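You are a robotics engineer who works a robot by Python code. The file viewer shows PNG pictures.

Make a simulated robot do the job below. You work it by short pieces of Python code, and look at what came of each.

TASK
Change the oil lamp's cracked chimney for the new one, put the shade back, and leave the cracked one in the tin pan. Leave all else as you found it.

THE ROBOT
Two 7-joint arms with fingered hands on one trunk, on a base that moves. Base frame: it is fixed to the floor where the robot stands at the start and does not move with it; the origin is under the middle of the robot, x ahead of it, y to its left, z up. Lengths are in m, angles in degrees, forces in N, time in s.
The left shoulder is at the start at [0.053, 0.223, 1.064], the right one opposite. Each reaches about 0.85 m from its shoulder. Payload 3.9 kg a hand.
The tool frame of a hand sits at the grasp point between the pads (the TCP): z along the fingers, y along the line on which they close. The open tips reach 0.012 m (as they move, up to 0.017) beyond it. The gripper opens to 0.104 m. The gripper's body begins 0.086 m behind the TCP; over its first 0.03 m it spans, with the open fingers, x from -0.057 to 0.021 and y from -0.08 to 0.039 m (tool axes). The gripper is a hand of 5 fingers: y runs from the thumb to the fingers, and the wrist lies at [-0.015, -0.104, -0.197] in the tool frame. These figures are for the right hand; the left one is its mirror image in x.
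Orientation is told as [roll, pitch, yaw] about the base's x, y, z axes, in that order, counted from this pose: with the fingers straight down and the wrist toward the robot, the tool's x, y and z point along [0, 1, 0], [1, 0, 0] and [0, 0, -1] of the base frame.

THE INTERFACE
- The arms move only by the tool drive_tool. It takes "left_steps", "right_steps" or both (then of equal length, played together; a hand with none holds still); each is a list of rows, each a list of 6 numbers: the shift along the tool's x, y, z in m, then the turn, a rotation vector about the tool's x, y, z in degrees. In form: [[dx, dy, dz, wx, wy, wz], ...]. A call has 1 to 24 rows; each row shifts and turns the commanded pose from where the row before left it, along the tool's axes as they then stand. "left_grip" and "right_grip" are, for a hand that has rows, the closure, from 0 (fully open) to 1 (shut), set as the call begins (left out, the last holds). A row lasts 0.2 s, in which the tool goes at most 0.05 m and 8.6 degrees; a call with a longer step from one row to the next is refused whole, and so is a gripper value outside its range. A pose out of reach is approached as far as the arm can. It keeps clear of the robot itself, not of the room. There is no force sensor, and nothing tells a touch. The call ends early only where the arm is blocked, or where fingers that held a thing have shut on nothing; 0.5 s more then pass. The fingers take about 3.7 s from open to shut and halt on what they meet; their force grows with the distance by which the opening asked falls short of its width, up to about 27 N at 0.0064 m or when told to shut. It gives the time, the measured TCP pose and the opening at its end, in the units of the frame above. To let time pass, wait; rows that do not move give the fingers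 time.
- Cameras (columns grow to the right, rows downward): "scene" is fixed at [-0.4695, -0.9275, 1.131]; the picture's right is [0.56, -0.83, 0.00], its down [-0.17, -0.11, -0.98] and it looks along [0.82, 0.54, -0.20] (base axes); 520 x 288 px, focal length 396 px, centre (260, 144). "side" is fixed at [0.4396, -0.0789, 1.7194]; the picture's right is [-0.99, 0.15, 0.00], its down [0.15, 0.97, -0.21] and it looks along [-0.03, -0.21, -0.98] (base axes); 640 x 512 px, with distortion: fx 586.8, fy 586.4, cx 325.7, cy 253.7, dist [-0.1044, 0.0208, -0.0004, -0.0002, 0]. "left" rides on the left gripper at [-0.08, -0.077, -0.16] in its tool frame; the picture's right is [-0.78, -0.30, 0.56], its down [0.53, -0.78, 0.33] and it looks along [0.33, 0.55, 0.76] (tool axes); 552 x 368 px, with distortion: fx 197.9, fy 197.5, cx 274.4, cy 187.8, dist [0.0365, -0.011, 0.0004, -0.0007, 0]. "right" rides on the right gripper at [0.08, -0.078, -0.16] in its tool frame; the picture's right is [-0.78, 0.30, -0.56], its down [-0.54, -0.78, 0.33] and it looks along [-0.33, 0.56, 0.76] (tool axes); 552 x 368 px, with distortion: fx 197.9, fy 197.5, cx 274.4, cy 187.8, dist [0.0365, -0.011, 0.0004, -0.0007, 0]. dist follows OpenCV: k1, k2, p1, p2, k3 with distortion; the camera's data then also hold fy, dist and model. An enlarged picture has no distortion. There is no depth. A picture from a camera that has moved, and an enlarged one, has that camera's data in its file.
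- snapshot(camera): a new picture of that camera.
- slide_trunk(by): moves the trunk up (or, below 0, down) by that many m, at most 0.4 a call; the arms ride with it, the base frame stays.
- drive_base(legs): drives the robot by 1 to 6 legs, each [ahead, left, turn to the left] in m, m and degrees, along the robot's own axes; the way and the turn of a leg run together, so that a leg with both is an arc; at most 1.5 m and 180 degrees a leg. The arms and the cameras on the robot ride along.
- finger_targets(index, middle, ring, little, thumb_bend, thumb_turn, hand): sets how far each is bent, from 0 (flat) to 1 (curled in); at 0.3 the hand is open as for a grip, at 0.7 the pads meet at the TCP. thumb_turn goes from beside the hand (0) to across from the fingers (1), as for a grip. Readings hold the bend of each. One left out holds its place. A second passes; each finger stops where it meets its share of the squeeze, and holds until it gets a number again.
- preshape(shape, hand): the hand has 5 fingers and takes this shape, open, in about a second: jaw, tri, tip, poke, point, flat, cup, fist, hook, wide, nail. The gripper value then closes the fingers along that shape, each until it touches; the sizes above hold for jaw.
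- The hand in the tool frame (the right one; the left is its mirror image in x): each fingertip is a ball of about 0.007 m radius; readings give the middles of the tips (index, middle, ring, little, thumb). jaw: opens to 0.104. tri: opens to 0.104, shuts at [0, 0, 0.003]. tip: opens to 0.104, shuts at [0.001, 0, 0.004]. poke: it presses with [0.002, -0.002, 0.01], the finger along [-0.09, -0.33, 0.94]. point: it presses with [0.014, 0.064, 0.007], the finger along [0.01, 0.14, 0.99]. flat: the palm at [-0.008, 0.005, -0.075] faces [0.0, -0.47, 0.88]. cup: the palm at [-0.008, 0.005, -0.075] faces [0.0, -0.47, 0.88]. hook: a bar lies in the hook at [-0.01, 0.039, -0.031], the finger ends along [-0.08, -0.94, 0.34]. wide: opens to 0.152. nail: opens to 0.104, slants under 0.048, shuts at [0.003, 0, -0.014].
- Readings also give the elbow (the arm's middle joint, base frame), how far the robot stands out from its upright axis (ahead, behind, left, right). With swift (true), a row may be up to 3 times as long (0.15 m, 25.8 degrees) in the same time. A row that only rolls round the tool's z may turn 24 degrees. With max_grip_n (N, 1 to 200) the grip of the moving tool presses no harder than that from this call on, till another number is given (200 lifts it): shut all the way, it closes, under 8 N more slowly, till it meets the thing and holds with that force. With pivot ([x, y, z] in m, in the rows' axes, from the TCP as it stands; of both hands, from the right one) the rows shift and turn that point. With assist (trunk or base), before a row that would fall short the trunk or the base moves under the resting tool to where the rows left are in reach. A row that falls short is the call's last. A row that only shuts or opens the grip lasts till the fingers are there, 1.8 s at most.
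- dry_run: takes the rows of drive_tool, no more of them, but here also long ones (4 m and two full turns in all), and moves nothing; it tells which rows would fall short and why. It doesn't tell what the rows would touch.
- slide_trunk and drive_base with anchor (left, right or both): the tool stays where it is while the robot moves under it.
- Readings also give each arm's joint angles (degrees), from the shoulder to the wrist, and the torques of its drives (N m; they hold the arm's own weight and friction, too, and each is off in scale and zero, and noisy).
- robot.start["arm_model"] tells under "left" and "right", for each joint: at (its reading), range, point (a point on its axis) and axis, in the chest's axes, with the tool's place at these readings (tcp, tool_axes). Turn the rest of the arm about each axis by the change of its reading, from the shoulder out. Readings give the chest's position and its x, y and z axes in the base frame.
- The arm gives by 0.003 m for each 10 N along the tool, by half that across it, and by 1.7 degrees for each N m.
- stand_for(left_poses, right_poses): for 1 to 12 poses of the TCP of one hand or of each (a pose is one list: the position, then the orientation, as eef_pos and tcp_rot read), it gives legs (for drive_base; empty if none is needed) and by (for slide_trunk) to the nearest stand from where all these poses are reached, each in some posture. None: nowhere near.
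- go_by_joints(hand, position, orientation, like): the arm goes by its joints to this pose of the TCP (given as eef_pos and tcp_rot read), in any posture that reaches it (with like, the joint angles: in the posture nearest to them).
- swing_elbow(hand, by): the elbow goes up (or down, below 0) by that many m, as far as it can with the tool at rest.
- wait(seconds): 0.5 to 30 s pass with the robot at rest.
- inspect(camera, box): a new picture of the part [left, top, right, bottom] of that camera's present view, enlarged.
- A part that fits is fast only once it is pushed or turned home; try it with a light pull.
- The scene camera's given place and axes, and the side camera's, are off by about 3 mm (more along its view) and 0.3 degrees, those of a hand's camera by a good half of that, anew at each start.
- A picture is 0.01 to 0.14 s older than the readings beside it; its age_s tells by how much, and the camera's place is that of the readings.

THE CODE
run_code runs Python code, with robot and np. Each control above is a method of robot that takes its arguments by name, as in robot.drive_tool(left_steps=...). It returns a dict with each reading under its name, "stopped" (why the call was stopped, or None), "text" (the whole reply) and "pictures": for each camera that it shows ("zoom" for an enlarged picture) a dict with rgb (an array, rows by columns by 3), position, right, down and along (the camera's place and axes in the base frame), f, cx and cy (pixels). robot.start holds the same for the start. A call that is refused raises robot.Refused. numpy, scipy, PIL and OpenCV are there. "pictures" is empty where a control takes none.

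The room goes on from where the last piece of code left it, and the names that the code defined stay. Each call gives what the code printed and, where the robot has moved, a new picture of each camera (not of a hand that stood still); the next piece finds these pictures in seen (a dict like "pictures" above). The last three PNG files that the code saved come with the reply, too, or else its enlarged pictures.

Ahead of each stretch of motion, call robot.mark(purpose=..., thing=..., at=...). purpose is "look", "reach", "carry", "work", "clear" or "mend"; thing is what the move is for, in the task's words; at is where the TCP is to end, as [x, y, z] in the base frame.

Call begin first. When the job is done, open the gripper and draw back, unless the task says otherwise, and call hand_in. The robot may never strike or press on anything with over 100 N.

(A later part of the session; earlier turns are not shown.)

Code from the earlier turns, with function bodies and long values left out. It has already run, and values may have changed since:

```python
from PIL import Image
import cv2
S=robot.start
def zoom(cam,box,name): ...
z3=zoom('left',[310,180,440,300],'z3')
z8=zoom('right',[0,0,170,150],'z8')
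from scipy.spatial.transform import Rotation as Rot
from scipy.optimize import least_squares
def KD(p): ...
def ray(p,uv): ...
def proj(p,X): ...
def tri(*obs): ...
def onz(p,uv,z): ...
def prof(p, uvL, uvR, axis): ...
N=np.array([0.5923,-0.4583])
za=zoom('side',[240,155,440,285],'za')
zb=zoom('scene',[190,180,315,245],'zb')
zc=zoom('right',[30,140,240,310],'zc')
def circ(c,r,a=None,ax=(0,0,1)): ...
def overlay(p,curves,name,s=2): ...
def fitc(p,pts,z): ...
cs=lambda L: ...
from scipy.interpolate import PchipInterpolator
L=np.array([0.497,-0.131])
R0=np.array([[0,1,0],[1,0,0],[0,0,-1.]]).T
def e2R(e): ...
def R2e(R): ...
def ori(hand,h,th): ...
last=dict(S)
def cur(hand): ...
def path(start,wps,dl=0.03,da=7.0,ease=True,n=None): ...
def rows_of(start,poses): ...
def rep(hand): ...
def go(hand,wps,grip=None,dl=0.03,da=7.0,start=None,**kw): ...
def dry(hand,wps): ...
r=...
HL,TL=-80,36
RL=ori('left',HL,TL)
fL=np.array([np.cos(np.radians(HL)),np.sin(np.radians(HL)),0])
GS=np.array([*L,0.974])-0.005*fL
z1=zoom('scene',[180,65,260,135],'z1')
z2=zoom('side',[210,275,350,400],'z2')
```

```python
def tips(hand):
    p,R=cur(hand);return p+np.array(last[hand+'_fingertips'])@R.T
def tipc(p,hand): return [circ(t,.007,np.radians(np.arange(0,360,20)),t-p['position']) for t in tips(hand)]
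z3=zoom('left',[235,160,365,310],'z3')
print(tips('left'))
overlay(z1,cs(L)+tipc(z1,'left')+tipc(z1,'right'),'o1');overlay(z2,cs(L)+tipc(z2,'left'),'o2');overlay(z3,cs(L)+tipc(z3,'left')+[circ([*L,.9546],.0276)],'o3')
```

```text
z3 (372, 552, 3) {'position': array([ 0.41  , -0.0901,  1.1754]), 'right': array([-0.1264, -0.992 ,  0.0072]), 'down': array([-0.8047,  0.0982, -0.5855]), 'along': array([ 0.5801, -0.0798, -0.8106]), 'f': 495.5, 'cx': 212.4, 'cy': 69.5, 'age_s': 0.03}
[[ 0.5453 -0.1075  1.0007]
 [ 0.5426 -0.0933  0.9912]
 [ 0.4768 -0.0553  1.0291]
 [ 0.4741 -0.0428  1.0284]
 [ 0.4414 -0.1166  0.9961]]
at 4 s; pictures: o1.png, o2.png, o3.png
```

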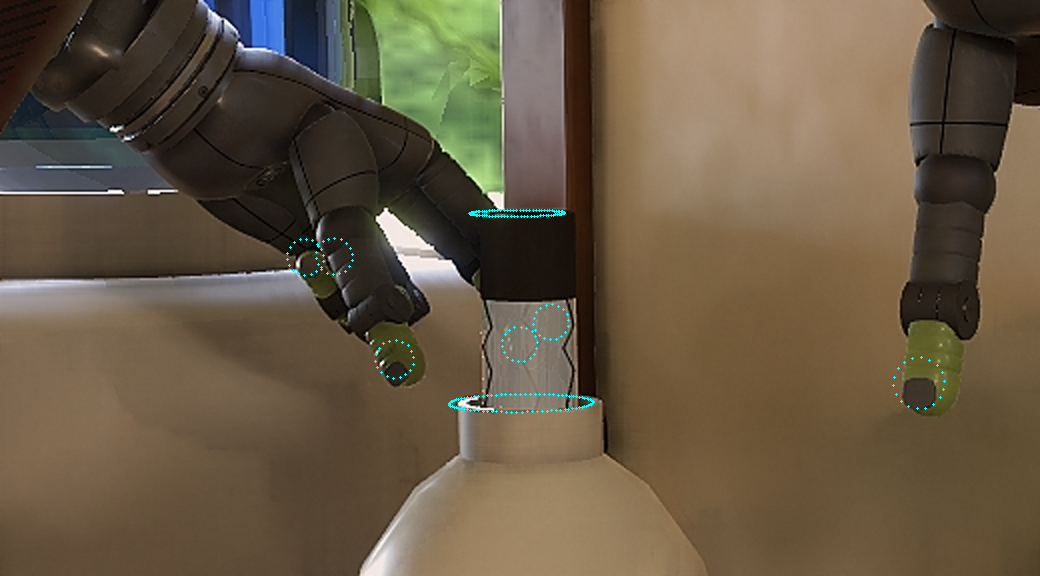

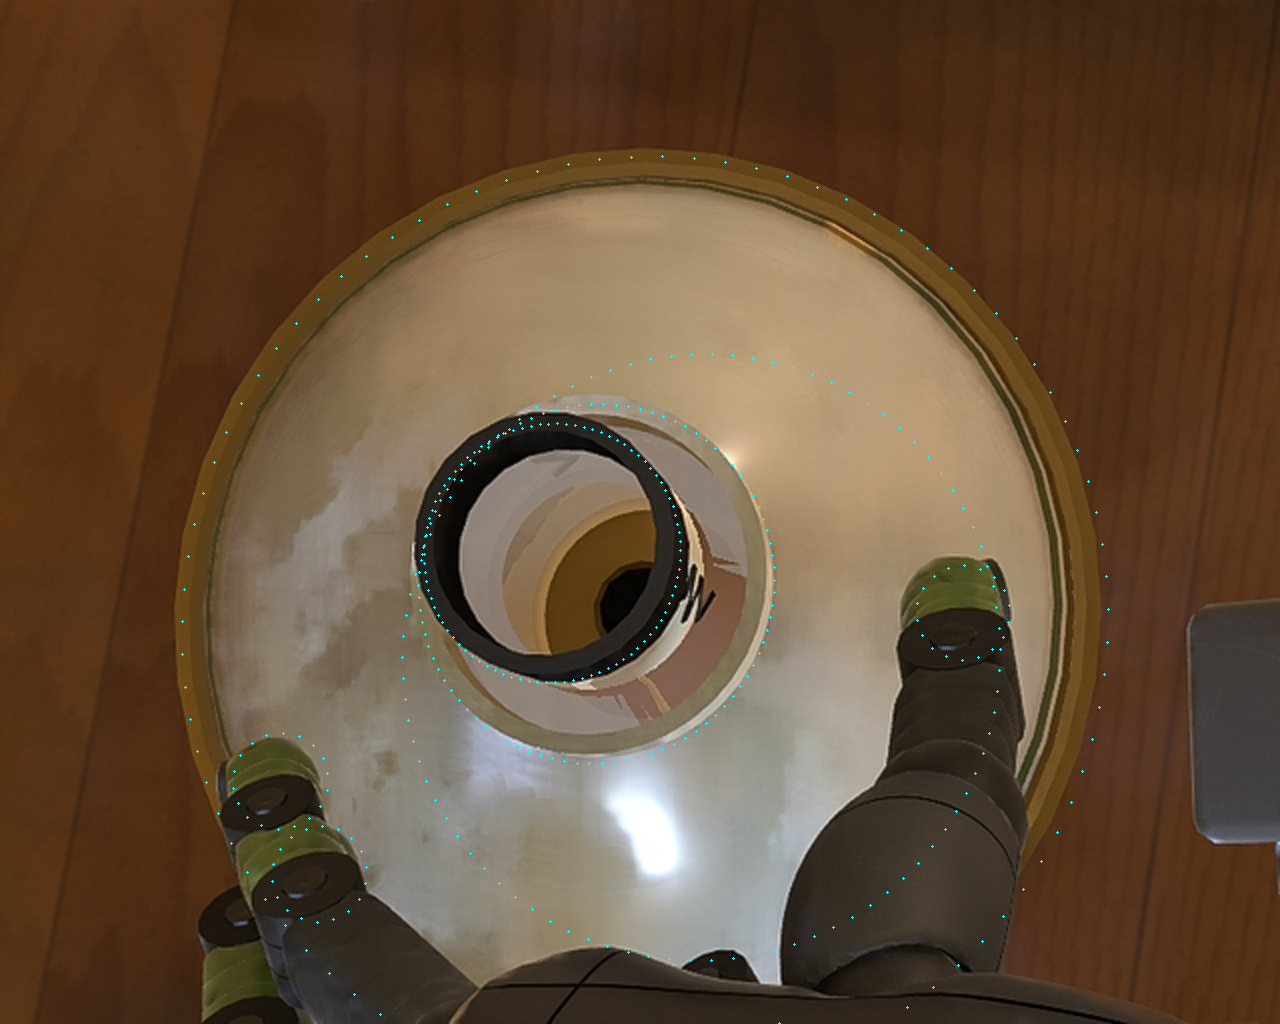

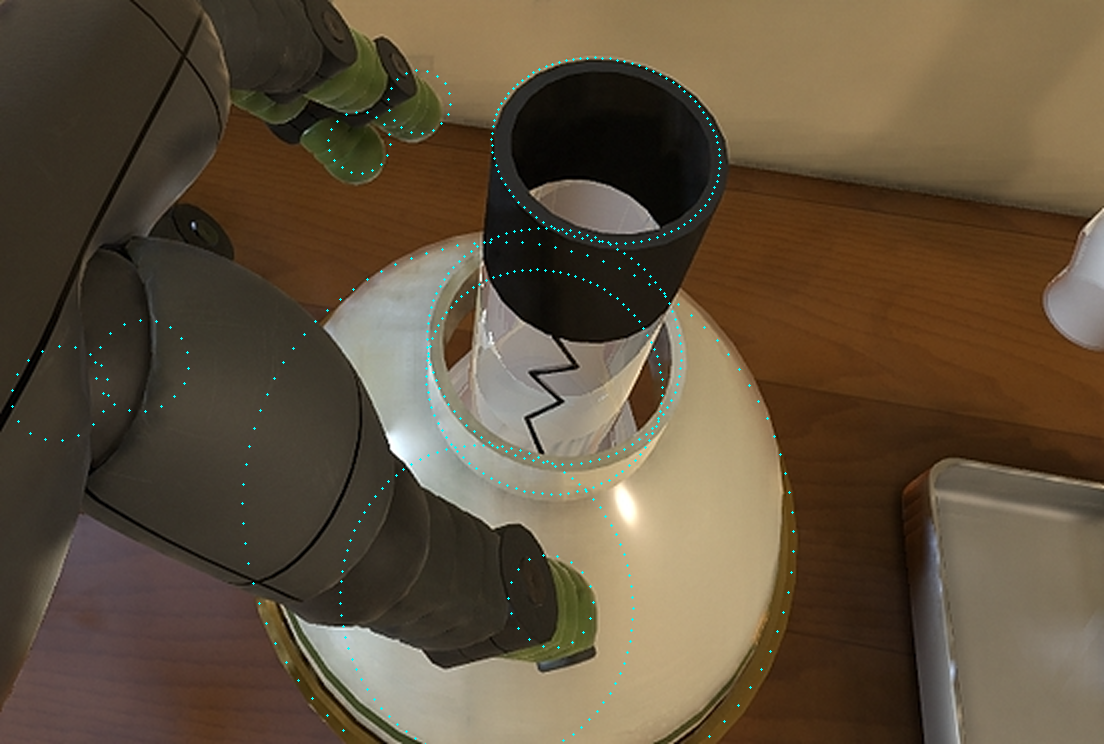

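```python
L=np.array([0.4968,-0.1317])
GS=np.array([*L,0.973])-0.005*fL
robot.mark(purpose='reach',thing='shade',at=GS.tolist())
go('left',[(GS,RL)],grip=0.25,dl=0.012)
r=robot.drive_tool(left_steps=[[0]*6],left_grip=1.0,max_grip_n=12);last.update(r);rep('left')
print(GS,tips('left'))
z1=zoom('scene',[180,75,260,160],'z1')
z2=zoom('side',[210,275,350,400],'z2')
z3=zoom('left',[215,160,345,310],'z3')
```

```text
t 4.8 stopped None
  eef_pos [0.4966, -0.1264, 0.9735]
  tcp_rot [-36.1, -0.2, 9.9]
  opening 0.0781
  bend [0.41, 0.4, 0.95, 0.96, 0.39, 0.99]
  fingertips [[-0.0093, 0.0444, 0.0034], [0.0085, 0.0451, 0.0042], [0.0252, -0.007, -0.0551], [0.0368, -0.0083, -0.0626], [0.0006, -0.0458, 0.003]]
  joint angles [90.5, 11.6, -70.3, 108.4, 43.0, -86.2, 110.9]
  joint torques [15.13, 0.39, 7.1, 1.24, -0.96, 0.38, -0.06]
  elbow [0.3763, 0.2725, 1.0209]
t 7.0 stopped None
  eef_pos [0.4966, -0.1262, 0.9735]
  tcp_rot [-36.1, -0.2, 9.9]
  opening 0.0464
  bend [0.52, 0.54, 0.99, 1.0, 0.51, 1.0]
  fingertips [[-0.0093, 0.0305, 0.0038], [0.0087, 0.0274, 0.0033], [0.0253, -0.0064, -0.0612], [0.0366, -0.0077, -0.0661], [0.0003, -0.0347, 0.0032]]
  joint angles [90.5, 11.6, -70.3, 108.5, 43.0, -86.2, 110.9]
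  joint torques [15.3, -0.32, 7.07, 0.68, -0.88, 0.5, -0.08]
  elbow [0.3763, 0.2725, 1.0209]
[ 0.4959 -0.1268  0.973 ] [[ 0.5283 -0.1306  0.976 ]
 [ 0.5227 -0.1165  0.9658]
 [ 0.4805 -0.0717  1.008 ]
 [ 0.4771 -0.06    1.0053]
 [ 0.4627 -0.1338  0.9706]]
z1 (288, 520, 3) {'position': array([-0.4695, -0.9275,  1.131 ]), 'right': array([ 0.555 , -0.8318,  0.    ]), 'down': array([-0.1655, -0.1104, -0.98  ]), 'along': array([ 0.8152,  0.5439, -0.1989]), 'f': 1340.5, 'cx': 395.5, 'cy': 233.8, 'age_s': 0.072}
z2 (512, 640, 3) {'position': array([ 0.4396, -0.0789,  1.7194]), 'right': array([-0.9883,  0.1522,  0.    ]), 'down': array([ 0.1487,  0.9655, -0.2136]), 'along': array([-0.0325, -0.2111, -0.9769]), 'f': 2371.2, 'cx': 506.6, 'cy': -86.2, 'age_s': 0.08}
z3 (372, 552, 3) {'position': array([ 0.4132, -0.1102,  1.1505]), 'right': array([-0.1274, -0.9918,  0.0068]), 'down': array([-0.8039,  0.0993, -0.5864]), 'along': array([ 0.5809, -0.0801, -0.81  ]), 'f': 495.0, 'cx': 261.9, 'cy': 69.6, 'age_s': 0.051}
at 7 s; pictures: scene, left, side, z1.png, z2.png, z3.png
```

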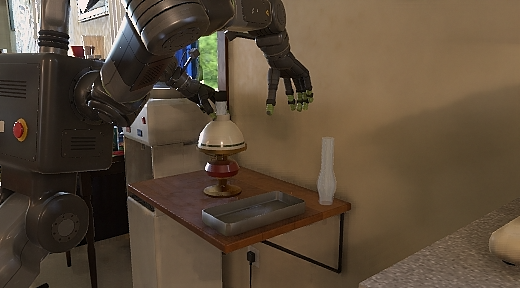

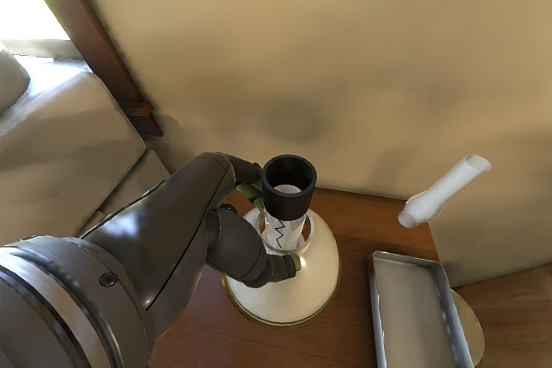

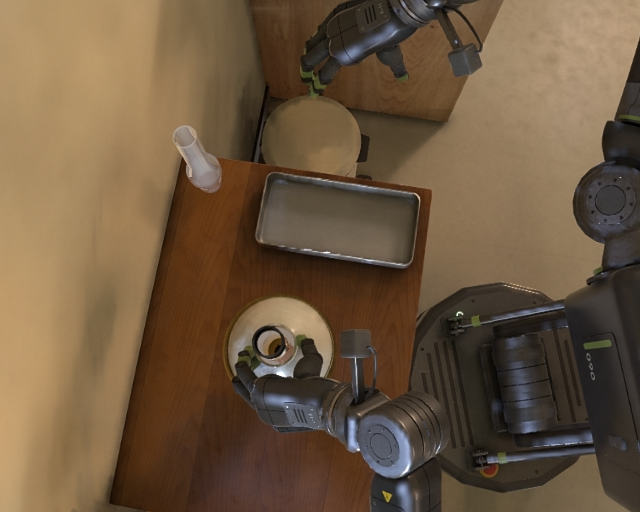

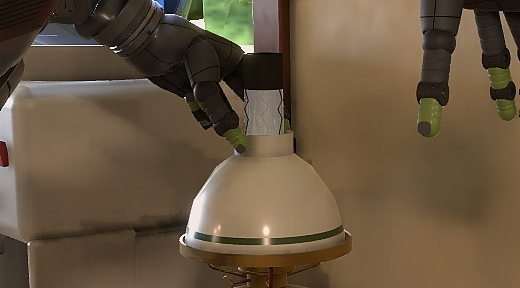

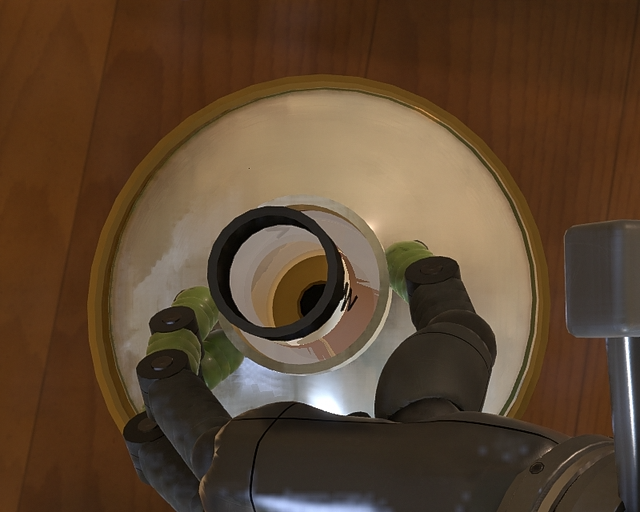

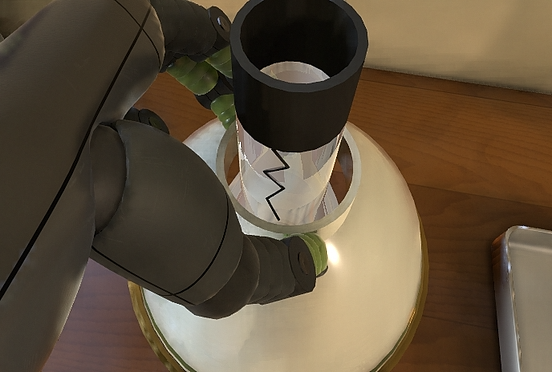

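```python
z1=zoom('scene',[200,100,245,130],'z1')
z3=zoom('left',[235,180,305,235],'z3')
overlay(z1,tipc(z1,'left'),'o1');overlay(z3,tipc(z3,'left'),'o3')
```

```text
z1 (288, 520, 3) {'position': array([-0.4695, -0.9275,  1.131 ]), 'right': array([ 0.555 , -0.8318,  0.    ]), 'down': array([-0.1655, -0.1104, -0.98  ]), 'along': array([ 0.8152,  0.5439, -0.1989]), 'f': 3798.1, 'cx': 620.0, 'cy': 422.4, 'age_s': 0.072}
z3 (372, 552, 3) {'position': array([ 0.4132, -0.1102,  1.1505]), 'right': array([-0.1274, -0.9918,  0.0068]), 'down': array([-0.8039,  0.0993, -0.5864]), 'along': array([ 0.5809, -0.0801, -0.81  ]), 'f': 1340.3, 'cx': 305.3, 'cy': 52.7, 'age_s': 0.051}
at 7 s; pictures: z3.png, o1.png, o3.png
```

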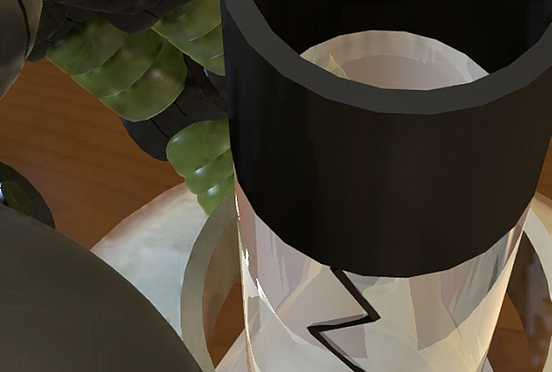

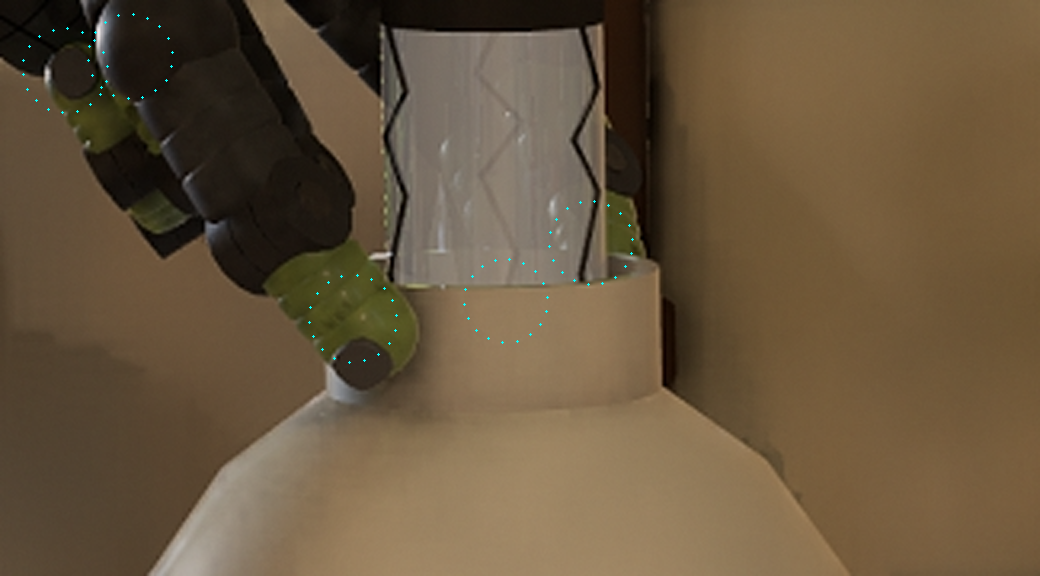

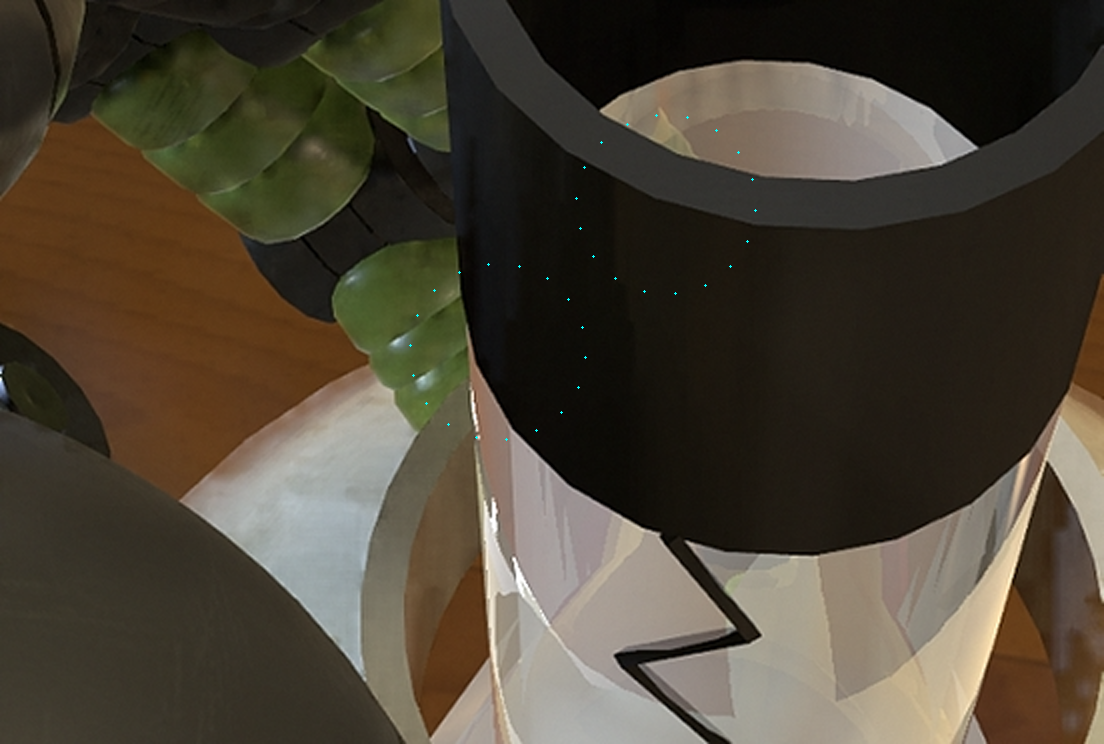

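```python
GSm=cur('left')
ref_l=robot.inspect(camera='left',box=[205,195,355,335])['pictures']['zoom']
PARK=np.array([.52,.12,1.18])
robot.mark(purpose='carry',thing='shade',at=PARK.tolist())
GS2=GSm[0]+[0.0015,0.0003,0]
go('left',[(GS2+[0,0,.02],GSm[1])],dl=0.007)
z1=zoom('scene',[180,75,260,160],'z1')
z2=zoom('side',[210,275,350,400],'z2')
z3=zoom('left',[205,195,355,335],'z3')
Image.fromarray(np.hstack([ref_l['rgb'],z3['rgb']])).save('z3.png')
```

```text
t 8.3 stopped None
  eef_pos [0.4973, -0.1262, 0.9926]
  tcp_rot [-35.9, 0.0, 9.9]
  opening 0.046
  bend [0.52, 0.54, 1.0, 1.0, 0.51, 1.0]
  fingertips [[-0.0093, 0.0305, 0.0038], [0.0087, 0.0274, 0.0033], [0.025, -0.0041, -0.0669], [0.0373, -0.0058, -0.0713], [-0.0008, -0.0348, 0.0024]]
  joint angles [92.3, 10.8, -68.5, 107.3, 45.1, -87.5, 109.7]
  joint torques [16.79, -0.38, 8.19, 0.6, -1.12, 0.59, -0.04]
  elbow [0.3758, 0.2646, 1.0324]
z1 (288, 520, 3) {'position': array([-0.4695, -0.9275,  1.131 ]), 'right': array([ 0.555 , -0.8318,  0.    ]), 'down': array([-0.1655, -0.1104, -0.98  ]), 'along': array([ 0.8152,  0.5439, -0.1989]), 'f': 1340.5, 'cx': 395.5, 'cy': 233.8, 'age_s': 0.109}
z2 (512, 640, 3) {'position': array([ 0.4396, -0.0789,  1.7194]), 'right': array([-0.9883,  0.1522,  0.    ]), 'down': array([ 0.1487,  0.9655, -0.2136]), 'along': array([-0.0325, -0.2111, -0.9769]), 'f': 2371.2, 'cx': 506.6, 'cy': -86.2, 'age_s': 0.118}
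z3 (372, 552, 3) {'position': array([ 0.4152, -0.1119,  1.1689]), 'right': array([-0.126 , -0.992 ,  0.0045]), 'down': array([-0.8056,  0.0997, -0.584 ]), 'along': array([ 0.5789, -0.0772, -0.8117]), 'f': 534.3, 'cx': 260.8, 'cy': -19.4, 'age_s': 0.055}
at 8 s; pictures: scene, left, side, z1.png, z2.png, z3.png
```

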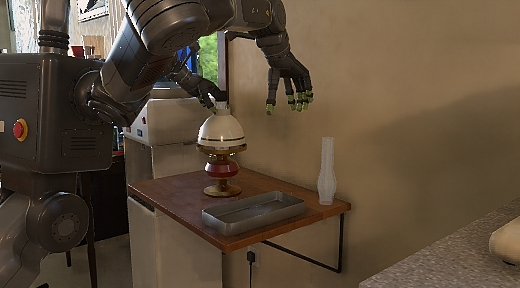

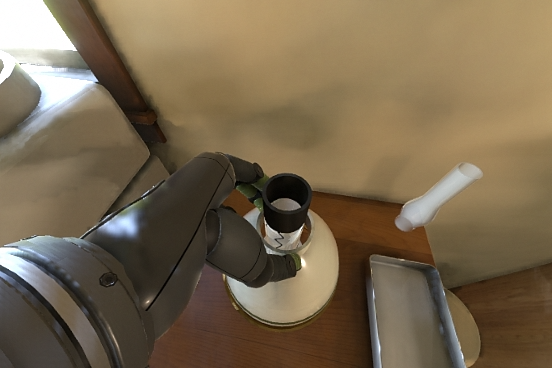

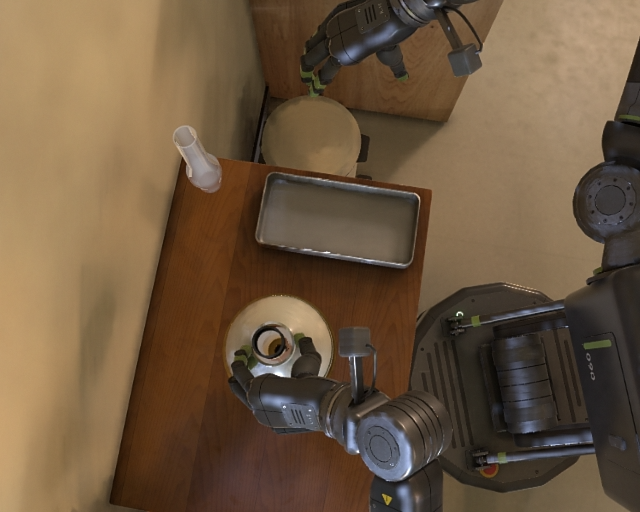

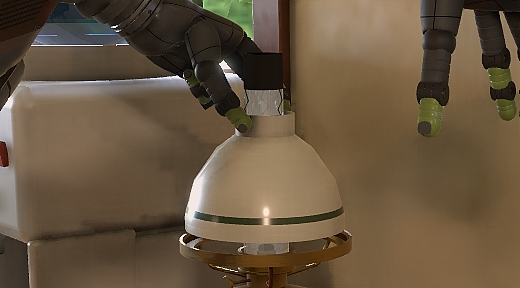

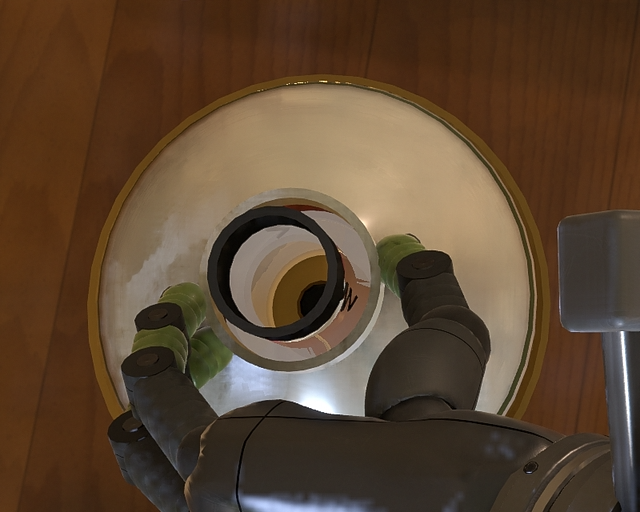

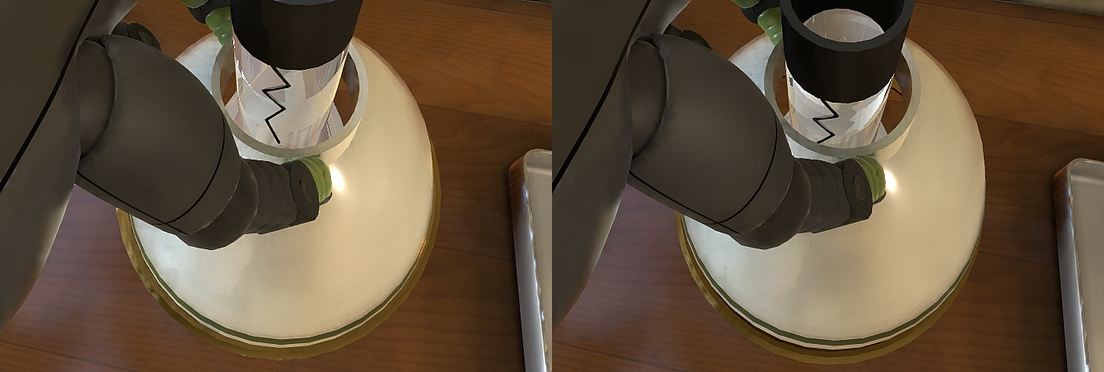

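```python
PARK=np.array([.54,.07,1.185])
robot.mark(purpose='carry',thing='shade',at=PARK.tolist())
p,R=cur('left')
go('left',[([p[0],p[1],1.08],R),([p[0],p[1],1.16],R),([p[0]+.006,p[1]+.03,1.185],R),(PARK,R)],dl=0.02)
z1=zoom('scene',[190,125,255,175],'z1')
z2=zoom('side',[220,290,340,410],'z2')
z3=zoom('left',[205,195,355,335],'z3')
Image.fromarray(np.hstack([ref_l['rgb'],z3['rgb']])).save('z3.png')
```

```text
t 13.0 stopped None
  eef_pos [0.5404, 0.0713, 1.1857]
  tcp_rot [-36.0, -0.1, 10.0]
  opening 0.0458
  bend [0.52, 0.54, 1.0, 1.0, 0.51, 1.0]
  fingertips [[-0.0093, 0.0305, 0.0038], [0.0087, 0.0274, 0.0033], [0.025, -0.0041, -0.0669], [0.0373, -0.0058, -0.0713], [-0.0001, -0.0337, 0.0033]]
  joint angles [110.4, 32.9, -53.2, 95.2, 75.6, -90.7, 82.1]
  joint torques [16.53, -0.64, 6.81, -0.8, -0.83, 1.05, 0.03]
  elbow [0.3276, 0.3883, 1.1345]
z1 (288, 520, 3) {'position': array([-0.4695, -0.9275,  1.131 ]), 'right': array([ 0.555 , -0.8318,  0.    ]), 'down': array([-0.1655, -0.1104, -0.98  ]), 'along': array([ 0.8152,  0.5439, -0.1989]), 'f': 2278.9, 'cx': 476.0, 'cy': 109.4, 'age_s': 0.091}
z2 (512, 640, 3) {'position': array([ 0.4396, -0.0789,  1.7194]), 'right': array([-0.9883,  0.1522,  0.    ]), 'down': array([ 0.1487,  0.9655, -0.2136]), 'along': array([-0.0325, -0.2111, -0.9769]), 'f': 2466.6, 'cx': 514.1, 'cy': -152.8, 'age_s': 0.1}
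z3 (372, 552, 3) {'position': array([0.4567, 0.0857, 1.3616]), 'right': array([-0.1276, -0.9918,  0.0067]), 'down': array([-0.8065,  0.0999, -0.5828]), 'along': array([ 0.5774, -0.0798, -0.8126]), 'f': 534.3, 'cx': 260.8, 'cy': -19.4, 'age_s': 0.037}
at 13 s; pictures: scene, left, side, z1.png, z2.png, z3.png
```

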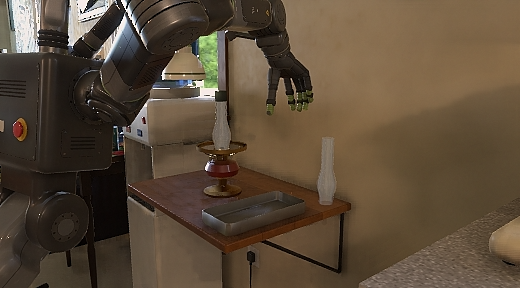

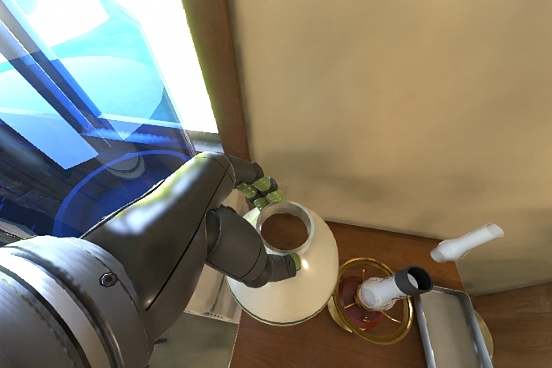

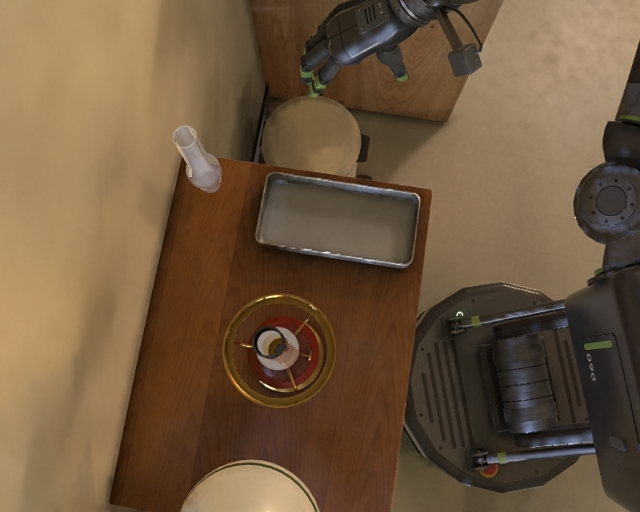

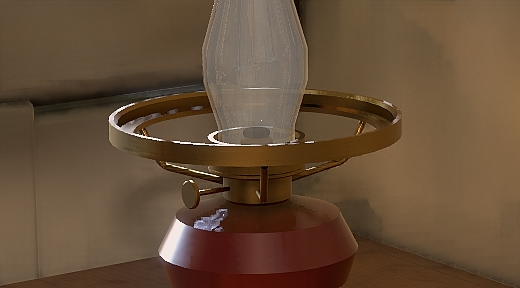

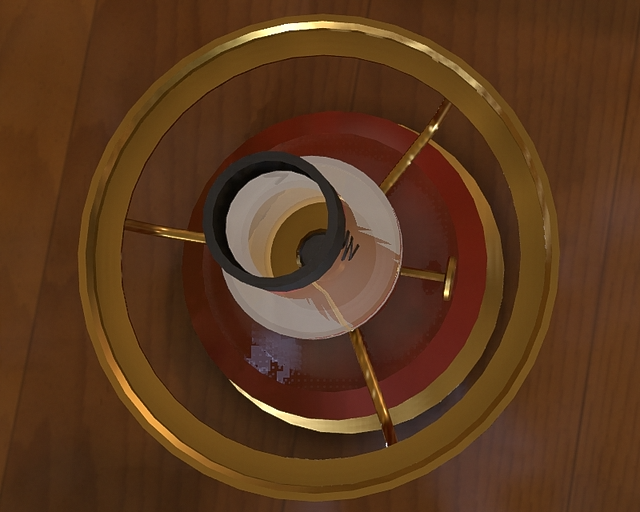

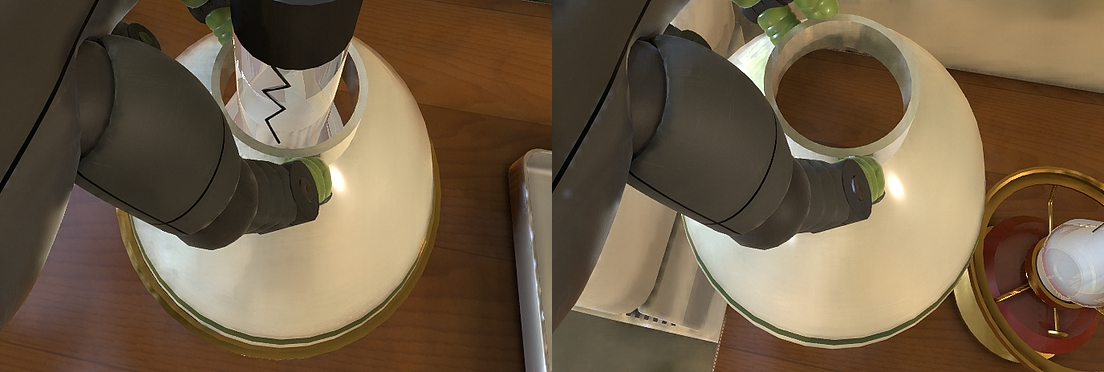

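```python
ref_sh=z3;old_scene=z1;old_side=z2
old_left=zoom('left',[335,255,440,335],'z3')
old_scene2=zoom('scene',[190,85,255,170],'z1')
old_scene3=zoom('scene',[208,140,238,165],'z2')
PAN=np.array([0.376,-0.3465]);HP=-17.4
def lying(h,th):
    # chimney axis (up) points along heading h
    Rr=ori('right',h,th);hh=np.radians(h)
    return Rot.from_rotvec(np.radians(90)*np.array([-np.sin(hh),np.cos(hh),0])).as_matrix()@Rr
for h,th in [(45,90),(30,90),(45,70),(30,70),(45,60),(20,60)]:
    R=ori('right',h,th);Rn=ori('right',10,th)
    r=dry('right',[(np.array([*L,.985])-.08*R[:,2],R),([*L,.985],R),([*L,1.05],R),([.43,-.33,1.0],ori('right',0,th-30)),([*PAN,.76],lying(HP,th))])
    print(h,th,r['text'])
    r=dry('right',[(np.array([*N,.87])-.08*Rn[:,2],Rn),([*N,.87],Rn),([*N,.92],Rn),([*L,1.05],R),([*L,1.0],R)])
    print('   new',r['text'])
```

```text
z3 (372, 552, 3) {'position': array([0.4567, 0.0857, 1.3616]), 'right': array([-0.1276, -0.9918,  0.0067]), 'down': array([-0.8065,  0.0999, -0.5828]), 'along': array([ 0.5774, -0.0798, -0.8126]), 'f': 934.5, 'cx': -248.0, 'cy': -311.2, 'age_s': 0.037}
z1 (288, 520, 3) {'position': array([-0.4695, -0.9275,  1.131 ]), 'right': array([ 0.555 , -0.8318,  0.    ]), 'down': array([-0.1655, -0.1104, -0.98  ]), 'along': array([ 0.8152,  0.5439, -0.1989]), 'f': 1340.5, 'cx': 387.1, 'cy': 199.9, 'age_s': 0.091}
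z2 (288, 520, 3) {'position': array([-0.4695, -0.9275,  1.131 ]), 'right': array([ 0.555 , -0.8318,  0.    ]), 'down': array([-0.1655, -0.1104, -0.98  ]), 'along': array([ 0.8152,  0.5439, -0.1989]), 'f': 4557.7, 'cx': 686.2, 'cy': 46.1, 'age_s': 0.091}
45 90 right hand would fall short: row 1, 2, 3, 4, 5 (row 1: joint 4 at its end (1 is at the shoulder); short by 0.116 m and 41.0 degrees; another posture of the arm reaches the last pose; with assist the robot looks for a place from which the rows are in reach)
right fingertips at the last pose, as now bent (base frame): [[0.364, -0.403, 0.759], [0.348, -0.399, 0.758], [0.331, -0.394, 0.762], [0.318, -0.388, 0.781], [0.393, -0.29, 0.76]]
   new right hand would fall short: row 4 (row 4: joint 5 at its end (1 is at the shoulder); short by 0.093 m and 8.0 degrees; another posture of the arm reaches the last pose; with assist the robot looks for a place from which the rows are in reach)
right fingertips at the last pose, as now bent (base frame): [[0.539, -0.169, 1.008], [0.54, -0.169, 0.991], [0.538, -0.172, 0.974], [0.523, -0.184, 0.959], [0.455, -0.087, 1.002]]
30 90 right hand would fall short: row 1, 2, 3, 4, 5 (row 1: joint 4 at its end (1 is at the shoulder); short by 0.167 m and 59.0 degrees; another posture of the arm reaches the last pose; with assist the robot looks for a place from which the rows are in reach)
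right fingertips at the last pose, as now bent (base frame): [[0.364, -0.403, 0.759], [0.348, -0.399, 0.758], [0.331, -0.394, 0.762], [0.318, -0.387, 0.781], [0.393, -0.29, 0.76]]
   new every row is in reach
right fingertips at the last pose, as now bent (base frame): [[0.527, -0.179, 1.008], [0.529, -0.179, 0.991], [0.525, -0.182, 0.974], [0.508, -0.189, 0.959], [0.468, -0.078, 1.002]]
45 70 right hand would fall short: row 1, 2, 3, 4, 5 (row 1: joint 4 at its end (1 is at the shoulder); short by 0.111 m and 31.0 degrees; another posture of the arm reaches the last pose; with assist the robot looks for a place from which the rows are in reach)
right fingertips at the last pose, as now bent (base frame): [[0.363, -0.403, 0.757], [0.347, -0.399, 0.762], [0.333, -0.394, 0.772], [0.326, -0.39, 0.795], [0.393, -0.289, 0.76]]
   new right hand would fall short: row 1, 2, 3, 4 (row 1: joint 7 at its end (1 is at the shoulder); short by 0.01 m and 5.0 degrees; another posture of the arm reaches the last pose; with assist the robot looks for a place from which the rows are in reach)
right fingertips at the last pose, as now bent (base frame): [[0.54, -0.168, 1.007], [0.537, -0.172, 0.991], [0.531, -0.179, 0.976], [0.513, -0.194, 0.968], [0.455, -0.087, 1.001]]
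30 70 right hand would fall short: row 1, 2, 3, 4, 5 (row 1: joint 4 at its end (1 is at the shoulder); short by 0.16 m and 49.0 degrees; another posture of the arm reaches the last pose; with assist the robot looks for a place from which the rows are in reach)
right fingertips at the last pose, as now bent (base frame): [[0.363, -0.403, 0.757], [0.347, -0.399, 0.762], [0.333, -0.394, 0.772], [0.326, -0.39, 0.795], [0.393, -0.289, 0.76]]
   new right hand would fall short: row 1, 2, 3, 4 (row 1: joint 7 at its end (1 is at the shoulder); short by 0.01 m and 5.0 degrees; another posture of the arm reaches the last pose; with assist the robot looks for a place from which the rows are in reach)
right fingertips at the last pose, as now bent (base frame): [[0.529, -0.178, 1.007], [0.525, -0.182, 0.99], [0.517, -0.186, 0.976], [0.496, -0.196, 0.968], [0.468, -0.078, 1.001]]
45 60 right hand would fall short: row 1, 2, 3 (row 1: joint 4 at its end (1 is at the shoulder); short by 0.098 m and 24.0 degrees; another posture of the arm reaches the last pose; with assist the robot looks for a place from which the rows are in reach)
right fingertips at the last pose, as now bent (base frame): [[0.362, -0.402, 0.757], [0.347, -0.399, 0.764], [0.335, -0.395, 0.776], [0.332, -0.392, 0.8], [0.392, -0.289, 0.76]]
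   new every row is in reach
right fingertips at the last pose, as now bent (base frame): [[0.541, -0.167, 1.006], [0.536, -0.174, 0.991], [0.528, -0.182, 0.978], [0.509, -0.198, 0.974], [0.455, -0.087, 1.001]]
20 60 right hand would fall short: row 1, 2, 3, 4 (row 1: joint 4 at its end (1 is at the shoulder); short by 0.178 m and 52.0 degrees; another posture of the arm reaches the last pose; with assist the robot looks for a place from which the rows are in reach)
right fingertips at the last pose, as now bent (base frame): [[0.362, -0.402, 0.757], [0.347, -0.399, 0.764], [0.335, -0.395, 0.776], [0.332, -0.392, 0.8], [0.392, -0.289, 0.76]]
   new right hand would fall short: row 4, 5 (row 4: joint 6, 7 at its end (1 is at the shoulder); short by 0.022 m and 0.0 degrees; another posture of the arm reaches the last pose; with assist the robot looks for a place from which the rows are in reach)
right fingertips at the last pose, as now bent (base frame): [[0.521, -0.183, 1.006], [0.514, -0.187, 0.991], [0.503, -0.191, 0.978], [0.48, -0.197, 0.974], [0.477, -0.074, 1.001]]
at 13 s; pictures: scene, side, z3.png, z1.png, z2.png
```

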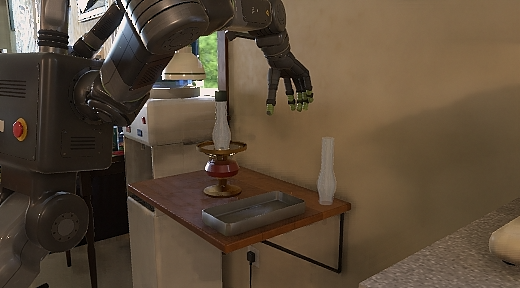

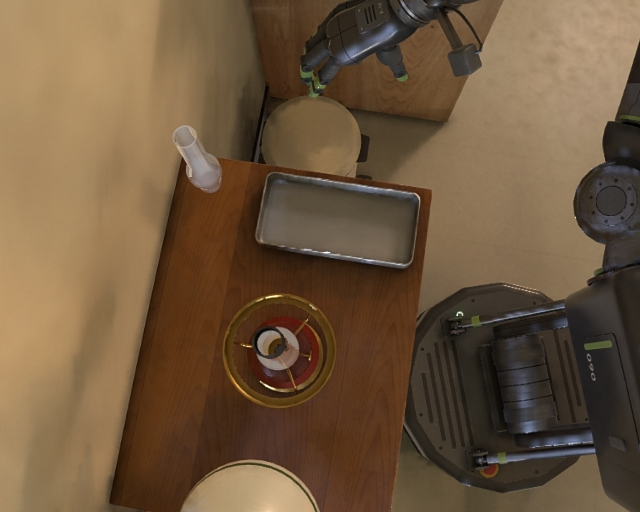

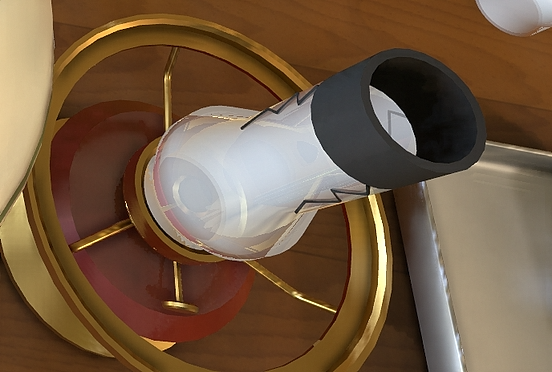

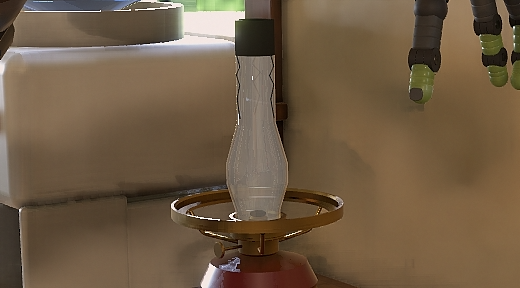

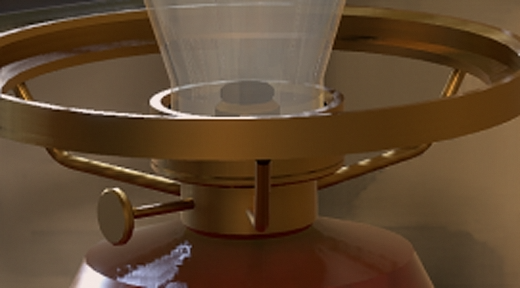

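```python
def dry(hand,wps):
    st=cur(hand)
    try: return robot.dry_run(**{hand+'_steps':rows_of(st,[(np.array(p,float),R) for p,R in wps])})['text'].split('\n')[0][:150]
    except robot.Refused as e: return 'REF '+str(e)
def hv(h): return np.array([np.cos(np.radians(h)),np.sin(np.radians(h)),0])
def tipped(h,th,a):
    return Rot.from_rotvec(np.radians(a)*hv(h+90)).as_matrix()@ori('right',h,th)
for h in (90,70,55):
  for th in (90,70,55):
    R=ori('right',h,th);Rn=ori('right',20,th)
    a=[(np.array([*L,.985])-.07*R[:,2],R),([*L,.985],R),([*L,1.04],R)]
    b=[(np.array([*N,.86])-.07*Rn[:,2],Rn),([*N,.86],Rn),([*N,.90],Rn),([*L,1.04],R),([*L,.99],R)]
    for hp in (HP,HP+180):
        g=np.array([*PAN,.745])+.04*hv(hp)
        c=[([.45,-.30,1.0],tipped((h+hp)/2,th,30)),(g+[0,0,.1],lying(hp,th)),(g,lying(hp,th)),(g+[0,0,.1],lying(hp,th))]
        print(h,th,hp,dry('right',a+c+b))
```

```text
90 90 -17.4 right hand would fall short: row 4, 5, 6, 7, 8 (row 4: joint 3, 5 at its end (1 is at the shoulder); short by 0.128 m and 43.0 degrees; another postur
90 90 162.6 right hand would fall short: row 8, 9, 10, 11, 12 (row 8: joint 3, 5 at its end (1 is at the shoulder); short by 0.117 m and 74.0 degrees; another pos
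90 70 -17.4 right hand would fall short: row 8, 9, 10, 11 (row 8: joint 3, 7 at its end (1 is at the shoulder); short by 0.004 m and 2.0 degrees; another posture 
90 70 162.6 every row is in reach
90 55 -17.4 every row is in reach
90 55 162.6 every row is in reach
70 90 -17.4 right hand would fall short: row 4, 5, 6, 7, 8 (row 4: joint 3, 5 at its end (1 is at the shoulder); short by 0.145 m and 43.0 degrees; another postur
70 90 162.6 right hand would fall short: row 8, 9, 10, 11, 12 (row 8: joint 3, 5 at its end (1 is at the shoulder); short by 0.117 m and 74.0 degrees; another pos
70 70 -17.4 right hand would fall short: row 8, 9, 10, 11 (row 8: joint 3, 7 at its end (1 is at the shoulder); short by 0.004 m and 2.0 degrees; another posture 
70 70 162.6 every row is in reach
70 55 -17.4 every row is in reach
70 55 162.6 every row is in reach
55 90 -17.4 right hand would fall short: row 1, 4, 5, 6, 7, 8 (row 1: joint 4 at its end (1 is at the shoulder); short by 0.045 m and 15.0 degrees; another postur
55 90 162.6 right hand would fall short: row 1 (row 1: joint 4 at its end (1 is at the shoulder); short by 0.045 m and 15.0 degrees; another posture of the arm re
55 70 -17.4 right hand would fall short: row 1, 2, 8, 9, 10, 11 (row 1: joint 4 at its end (1 is at the shoulder); short by 0.054 m and 15.0 degrees; another post
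55 70 162.6 right hand would fall short: row 1, 2 (row 1: joint 4 at its end (1 is at the shoulder); short by 0.054 m and 15.0 degrees; another posture of the arm
55 55 -17.4 every row is in reach
55 55 162.6 every row is in reach
at 13 s; pictures: scene, side
```

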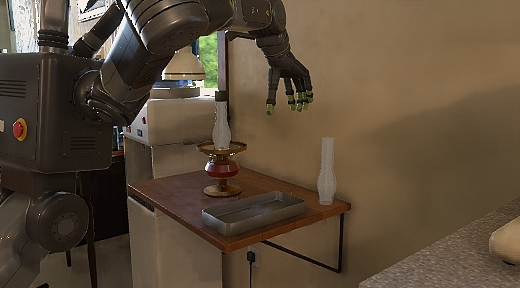

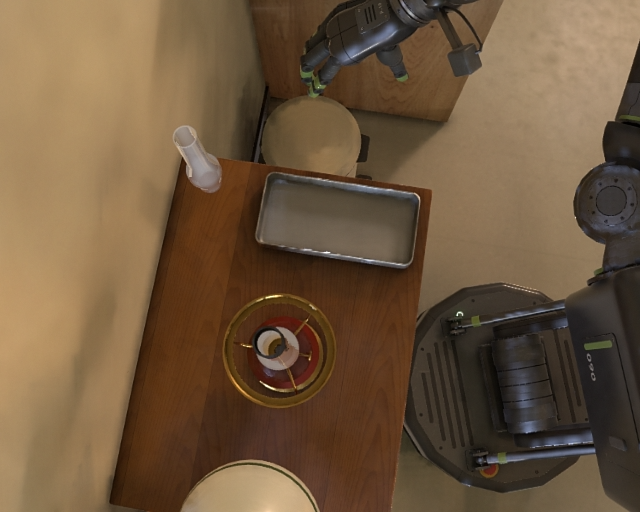

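```python
HR,TR=80,68
RR=ori('right',HR,TR)
GC=np.array([*L,0.968])-0.0032*hv(HR)
robot.mark(purpose='reach',thing='cracked chimney',at=GC.tolist())
last.update(robot.preshape(shape='tri',hand='right'))
go('right',[(GC-0.11*RR[:,2]+[-.01,0,0],ori('right',81,60)),(GC-0.035*RR[:,2],RR)],grip=0.3)
z2=zoom('side',[220,270,360,400],'z2')
z3=zoom('right',[160,130,330,340],'z3')
PROF=[(0,.021),(.019,.0215),(.052,.0294),(.070,.0273),(.104,.018),(.17,.018),(.202,.018)]
def chim(b,ax=(0,0,1)):
    ax=np.array(ax,float);ax/=np.linalg.norm(ax)
    return [circ(np.array(b)+h*ax,r,ax=ax) for h,r in PROF]
overlay(z2,chim([*L,.8455])+tipc(z2,'right'),'o2');overlay(z3,chim([*L,.8455])+tipc(z3,'right')+cs(L)[2:],'o3')
```

```text
t 17.4 stopped None
  eef_pos [0.4917, -0.1674, 0.9818]
  tcp_rot [68.0, -0.2, -9.9]
  opening 0.0714
  bend [0.42, 0.42, 0.95, 0.96, 0.43, 0.99]
  fingertips [[0.0089, 0.0441, 0.0049], [-0.009, 0.0431, 0.004], [-0.0242, -0.0072, -0.0547], [-0.0372, -0.0076, -0.0626], [0.0001, -0.0443, 0.0032]]
  joint angles [39.6, 68.9, -26.5, 126.3, 71.4, -33.0, 83.6]
  joint torques [8.88, 8.66, 6.83, 0.77, -0.01, 1.21, -0.09]
  elbow [0.1318, -0.5236, 0.9656]
z2 (512, 640, 3) {'position': array([ 0.4396, -0.0789,  1.7194]), 'right': array([-0.9883,  0.1522,  0.    ]), 'down': array([ 0.1487,  0.9655, -0.2136]), 'along': array([-0.0325, -0.2111, -0.9769]), 'f': 2283.0, 'cx': 460.5, 'cy': -63.6, 'age_s': 0.114}
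z3 (372, 552, 3) {'position': array([ 0.3941, -0.2697,  1.1157]), 'right': array([ 0.1527, -0.847 , -0.5093]), 'down': array([-0.7449,  0.24  , -0.6225]), 'along': array([ 0.6495,  0.4744, -0.5943]), 'f': 355.2, 'cx': 327.5, 'cy': 103.5, 'age_s': 0.045}
at 17 s; pictures: scene, right, side, z3.png, o2.png, o3.png
```

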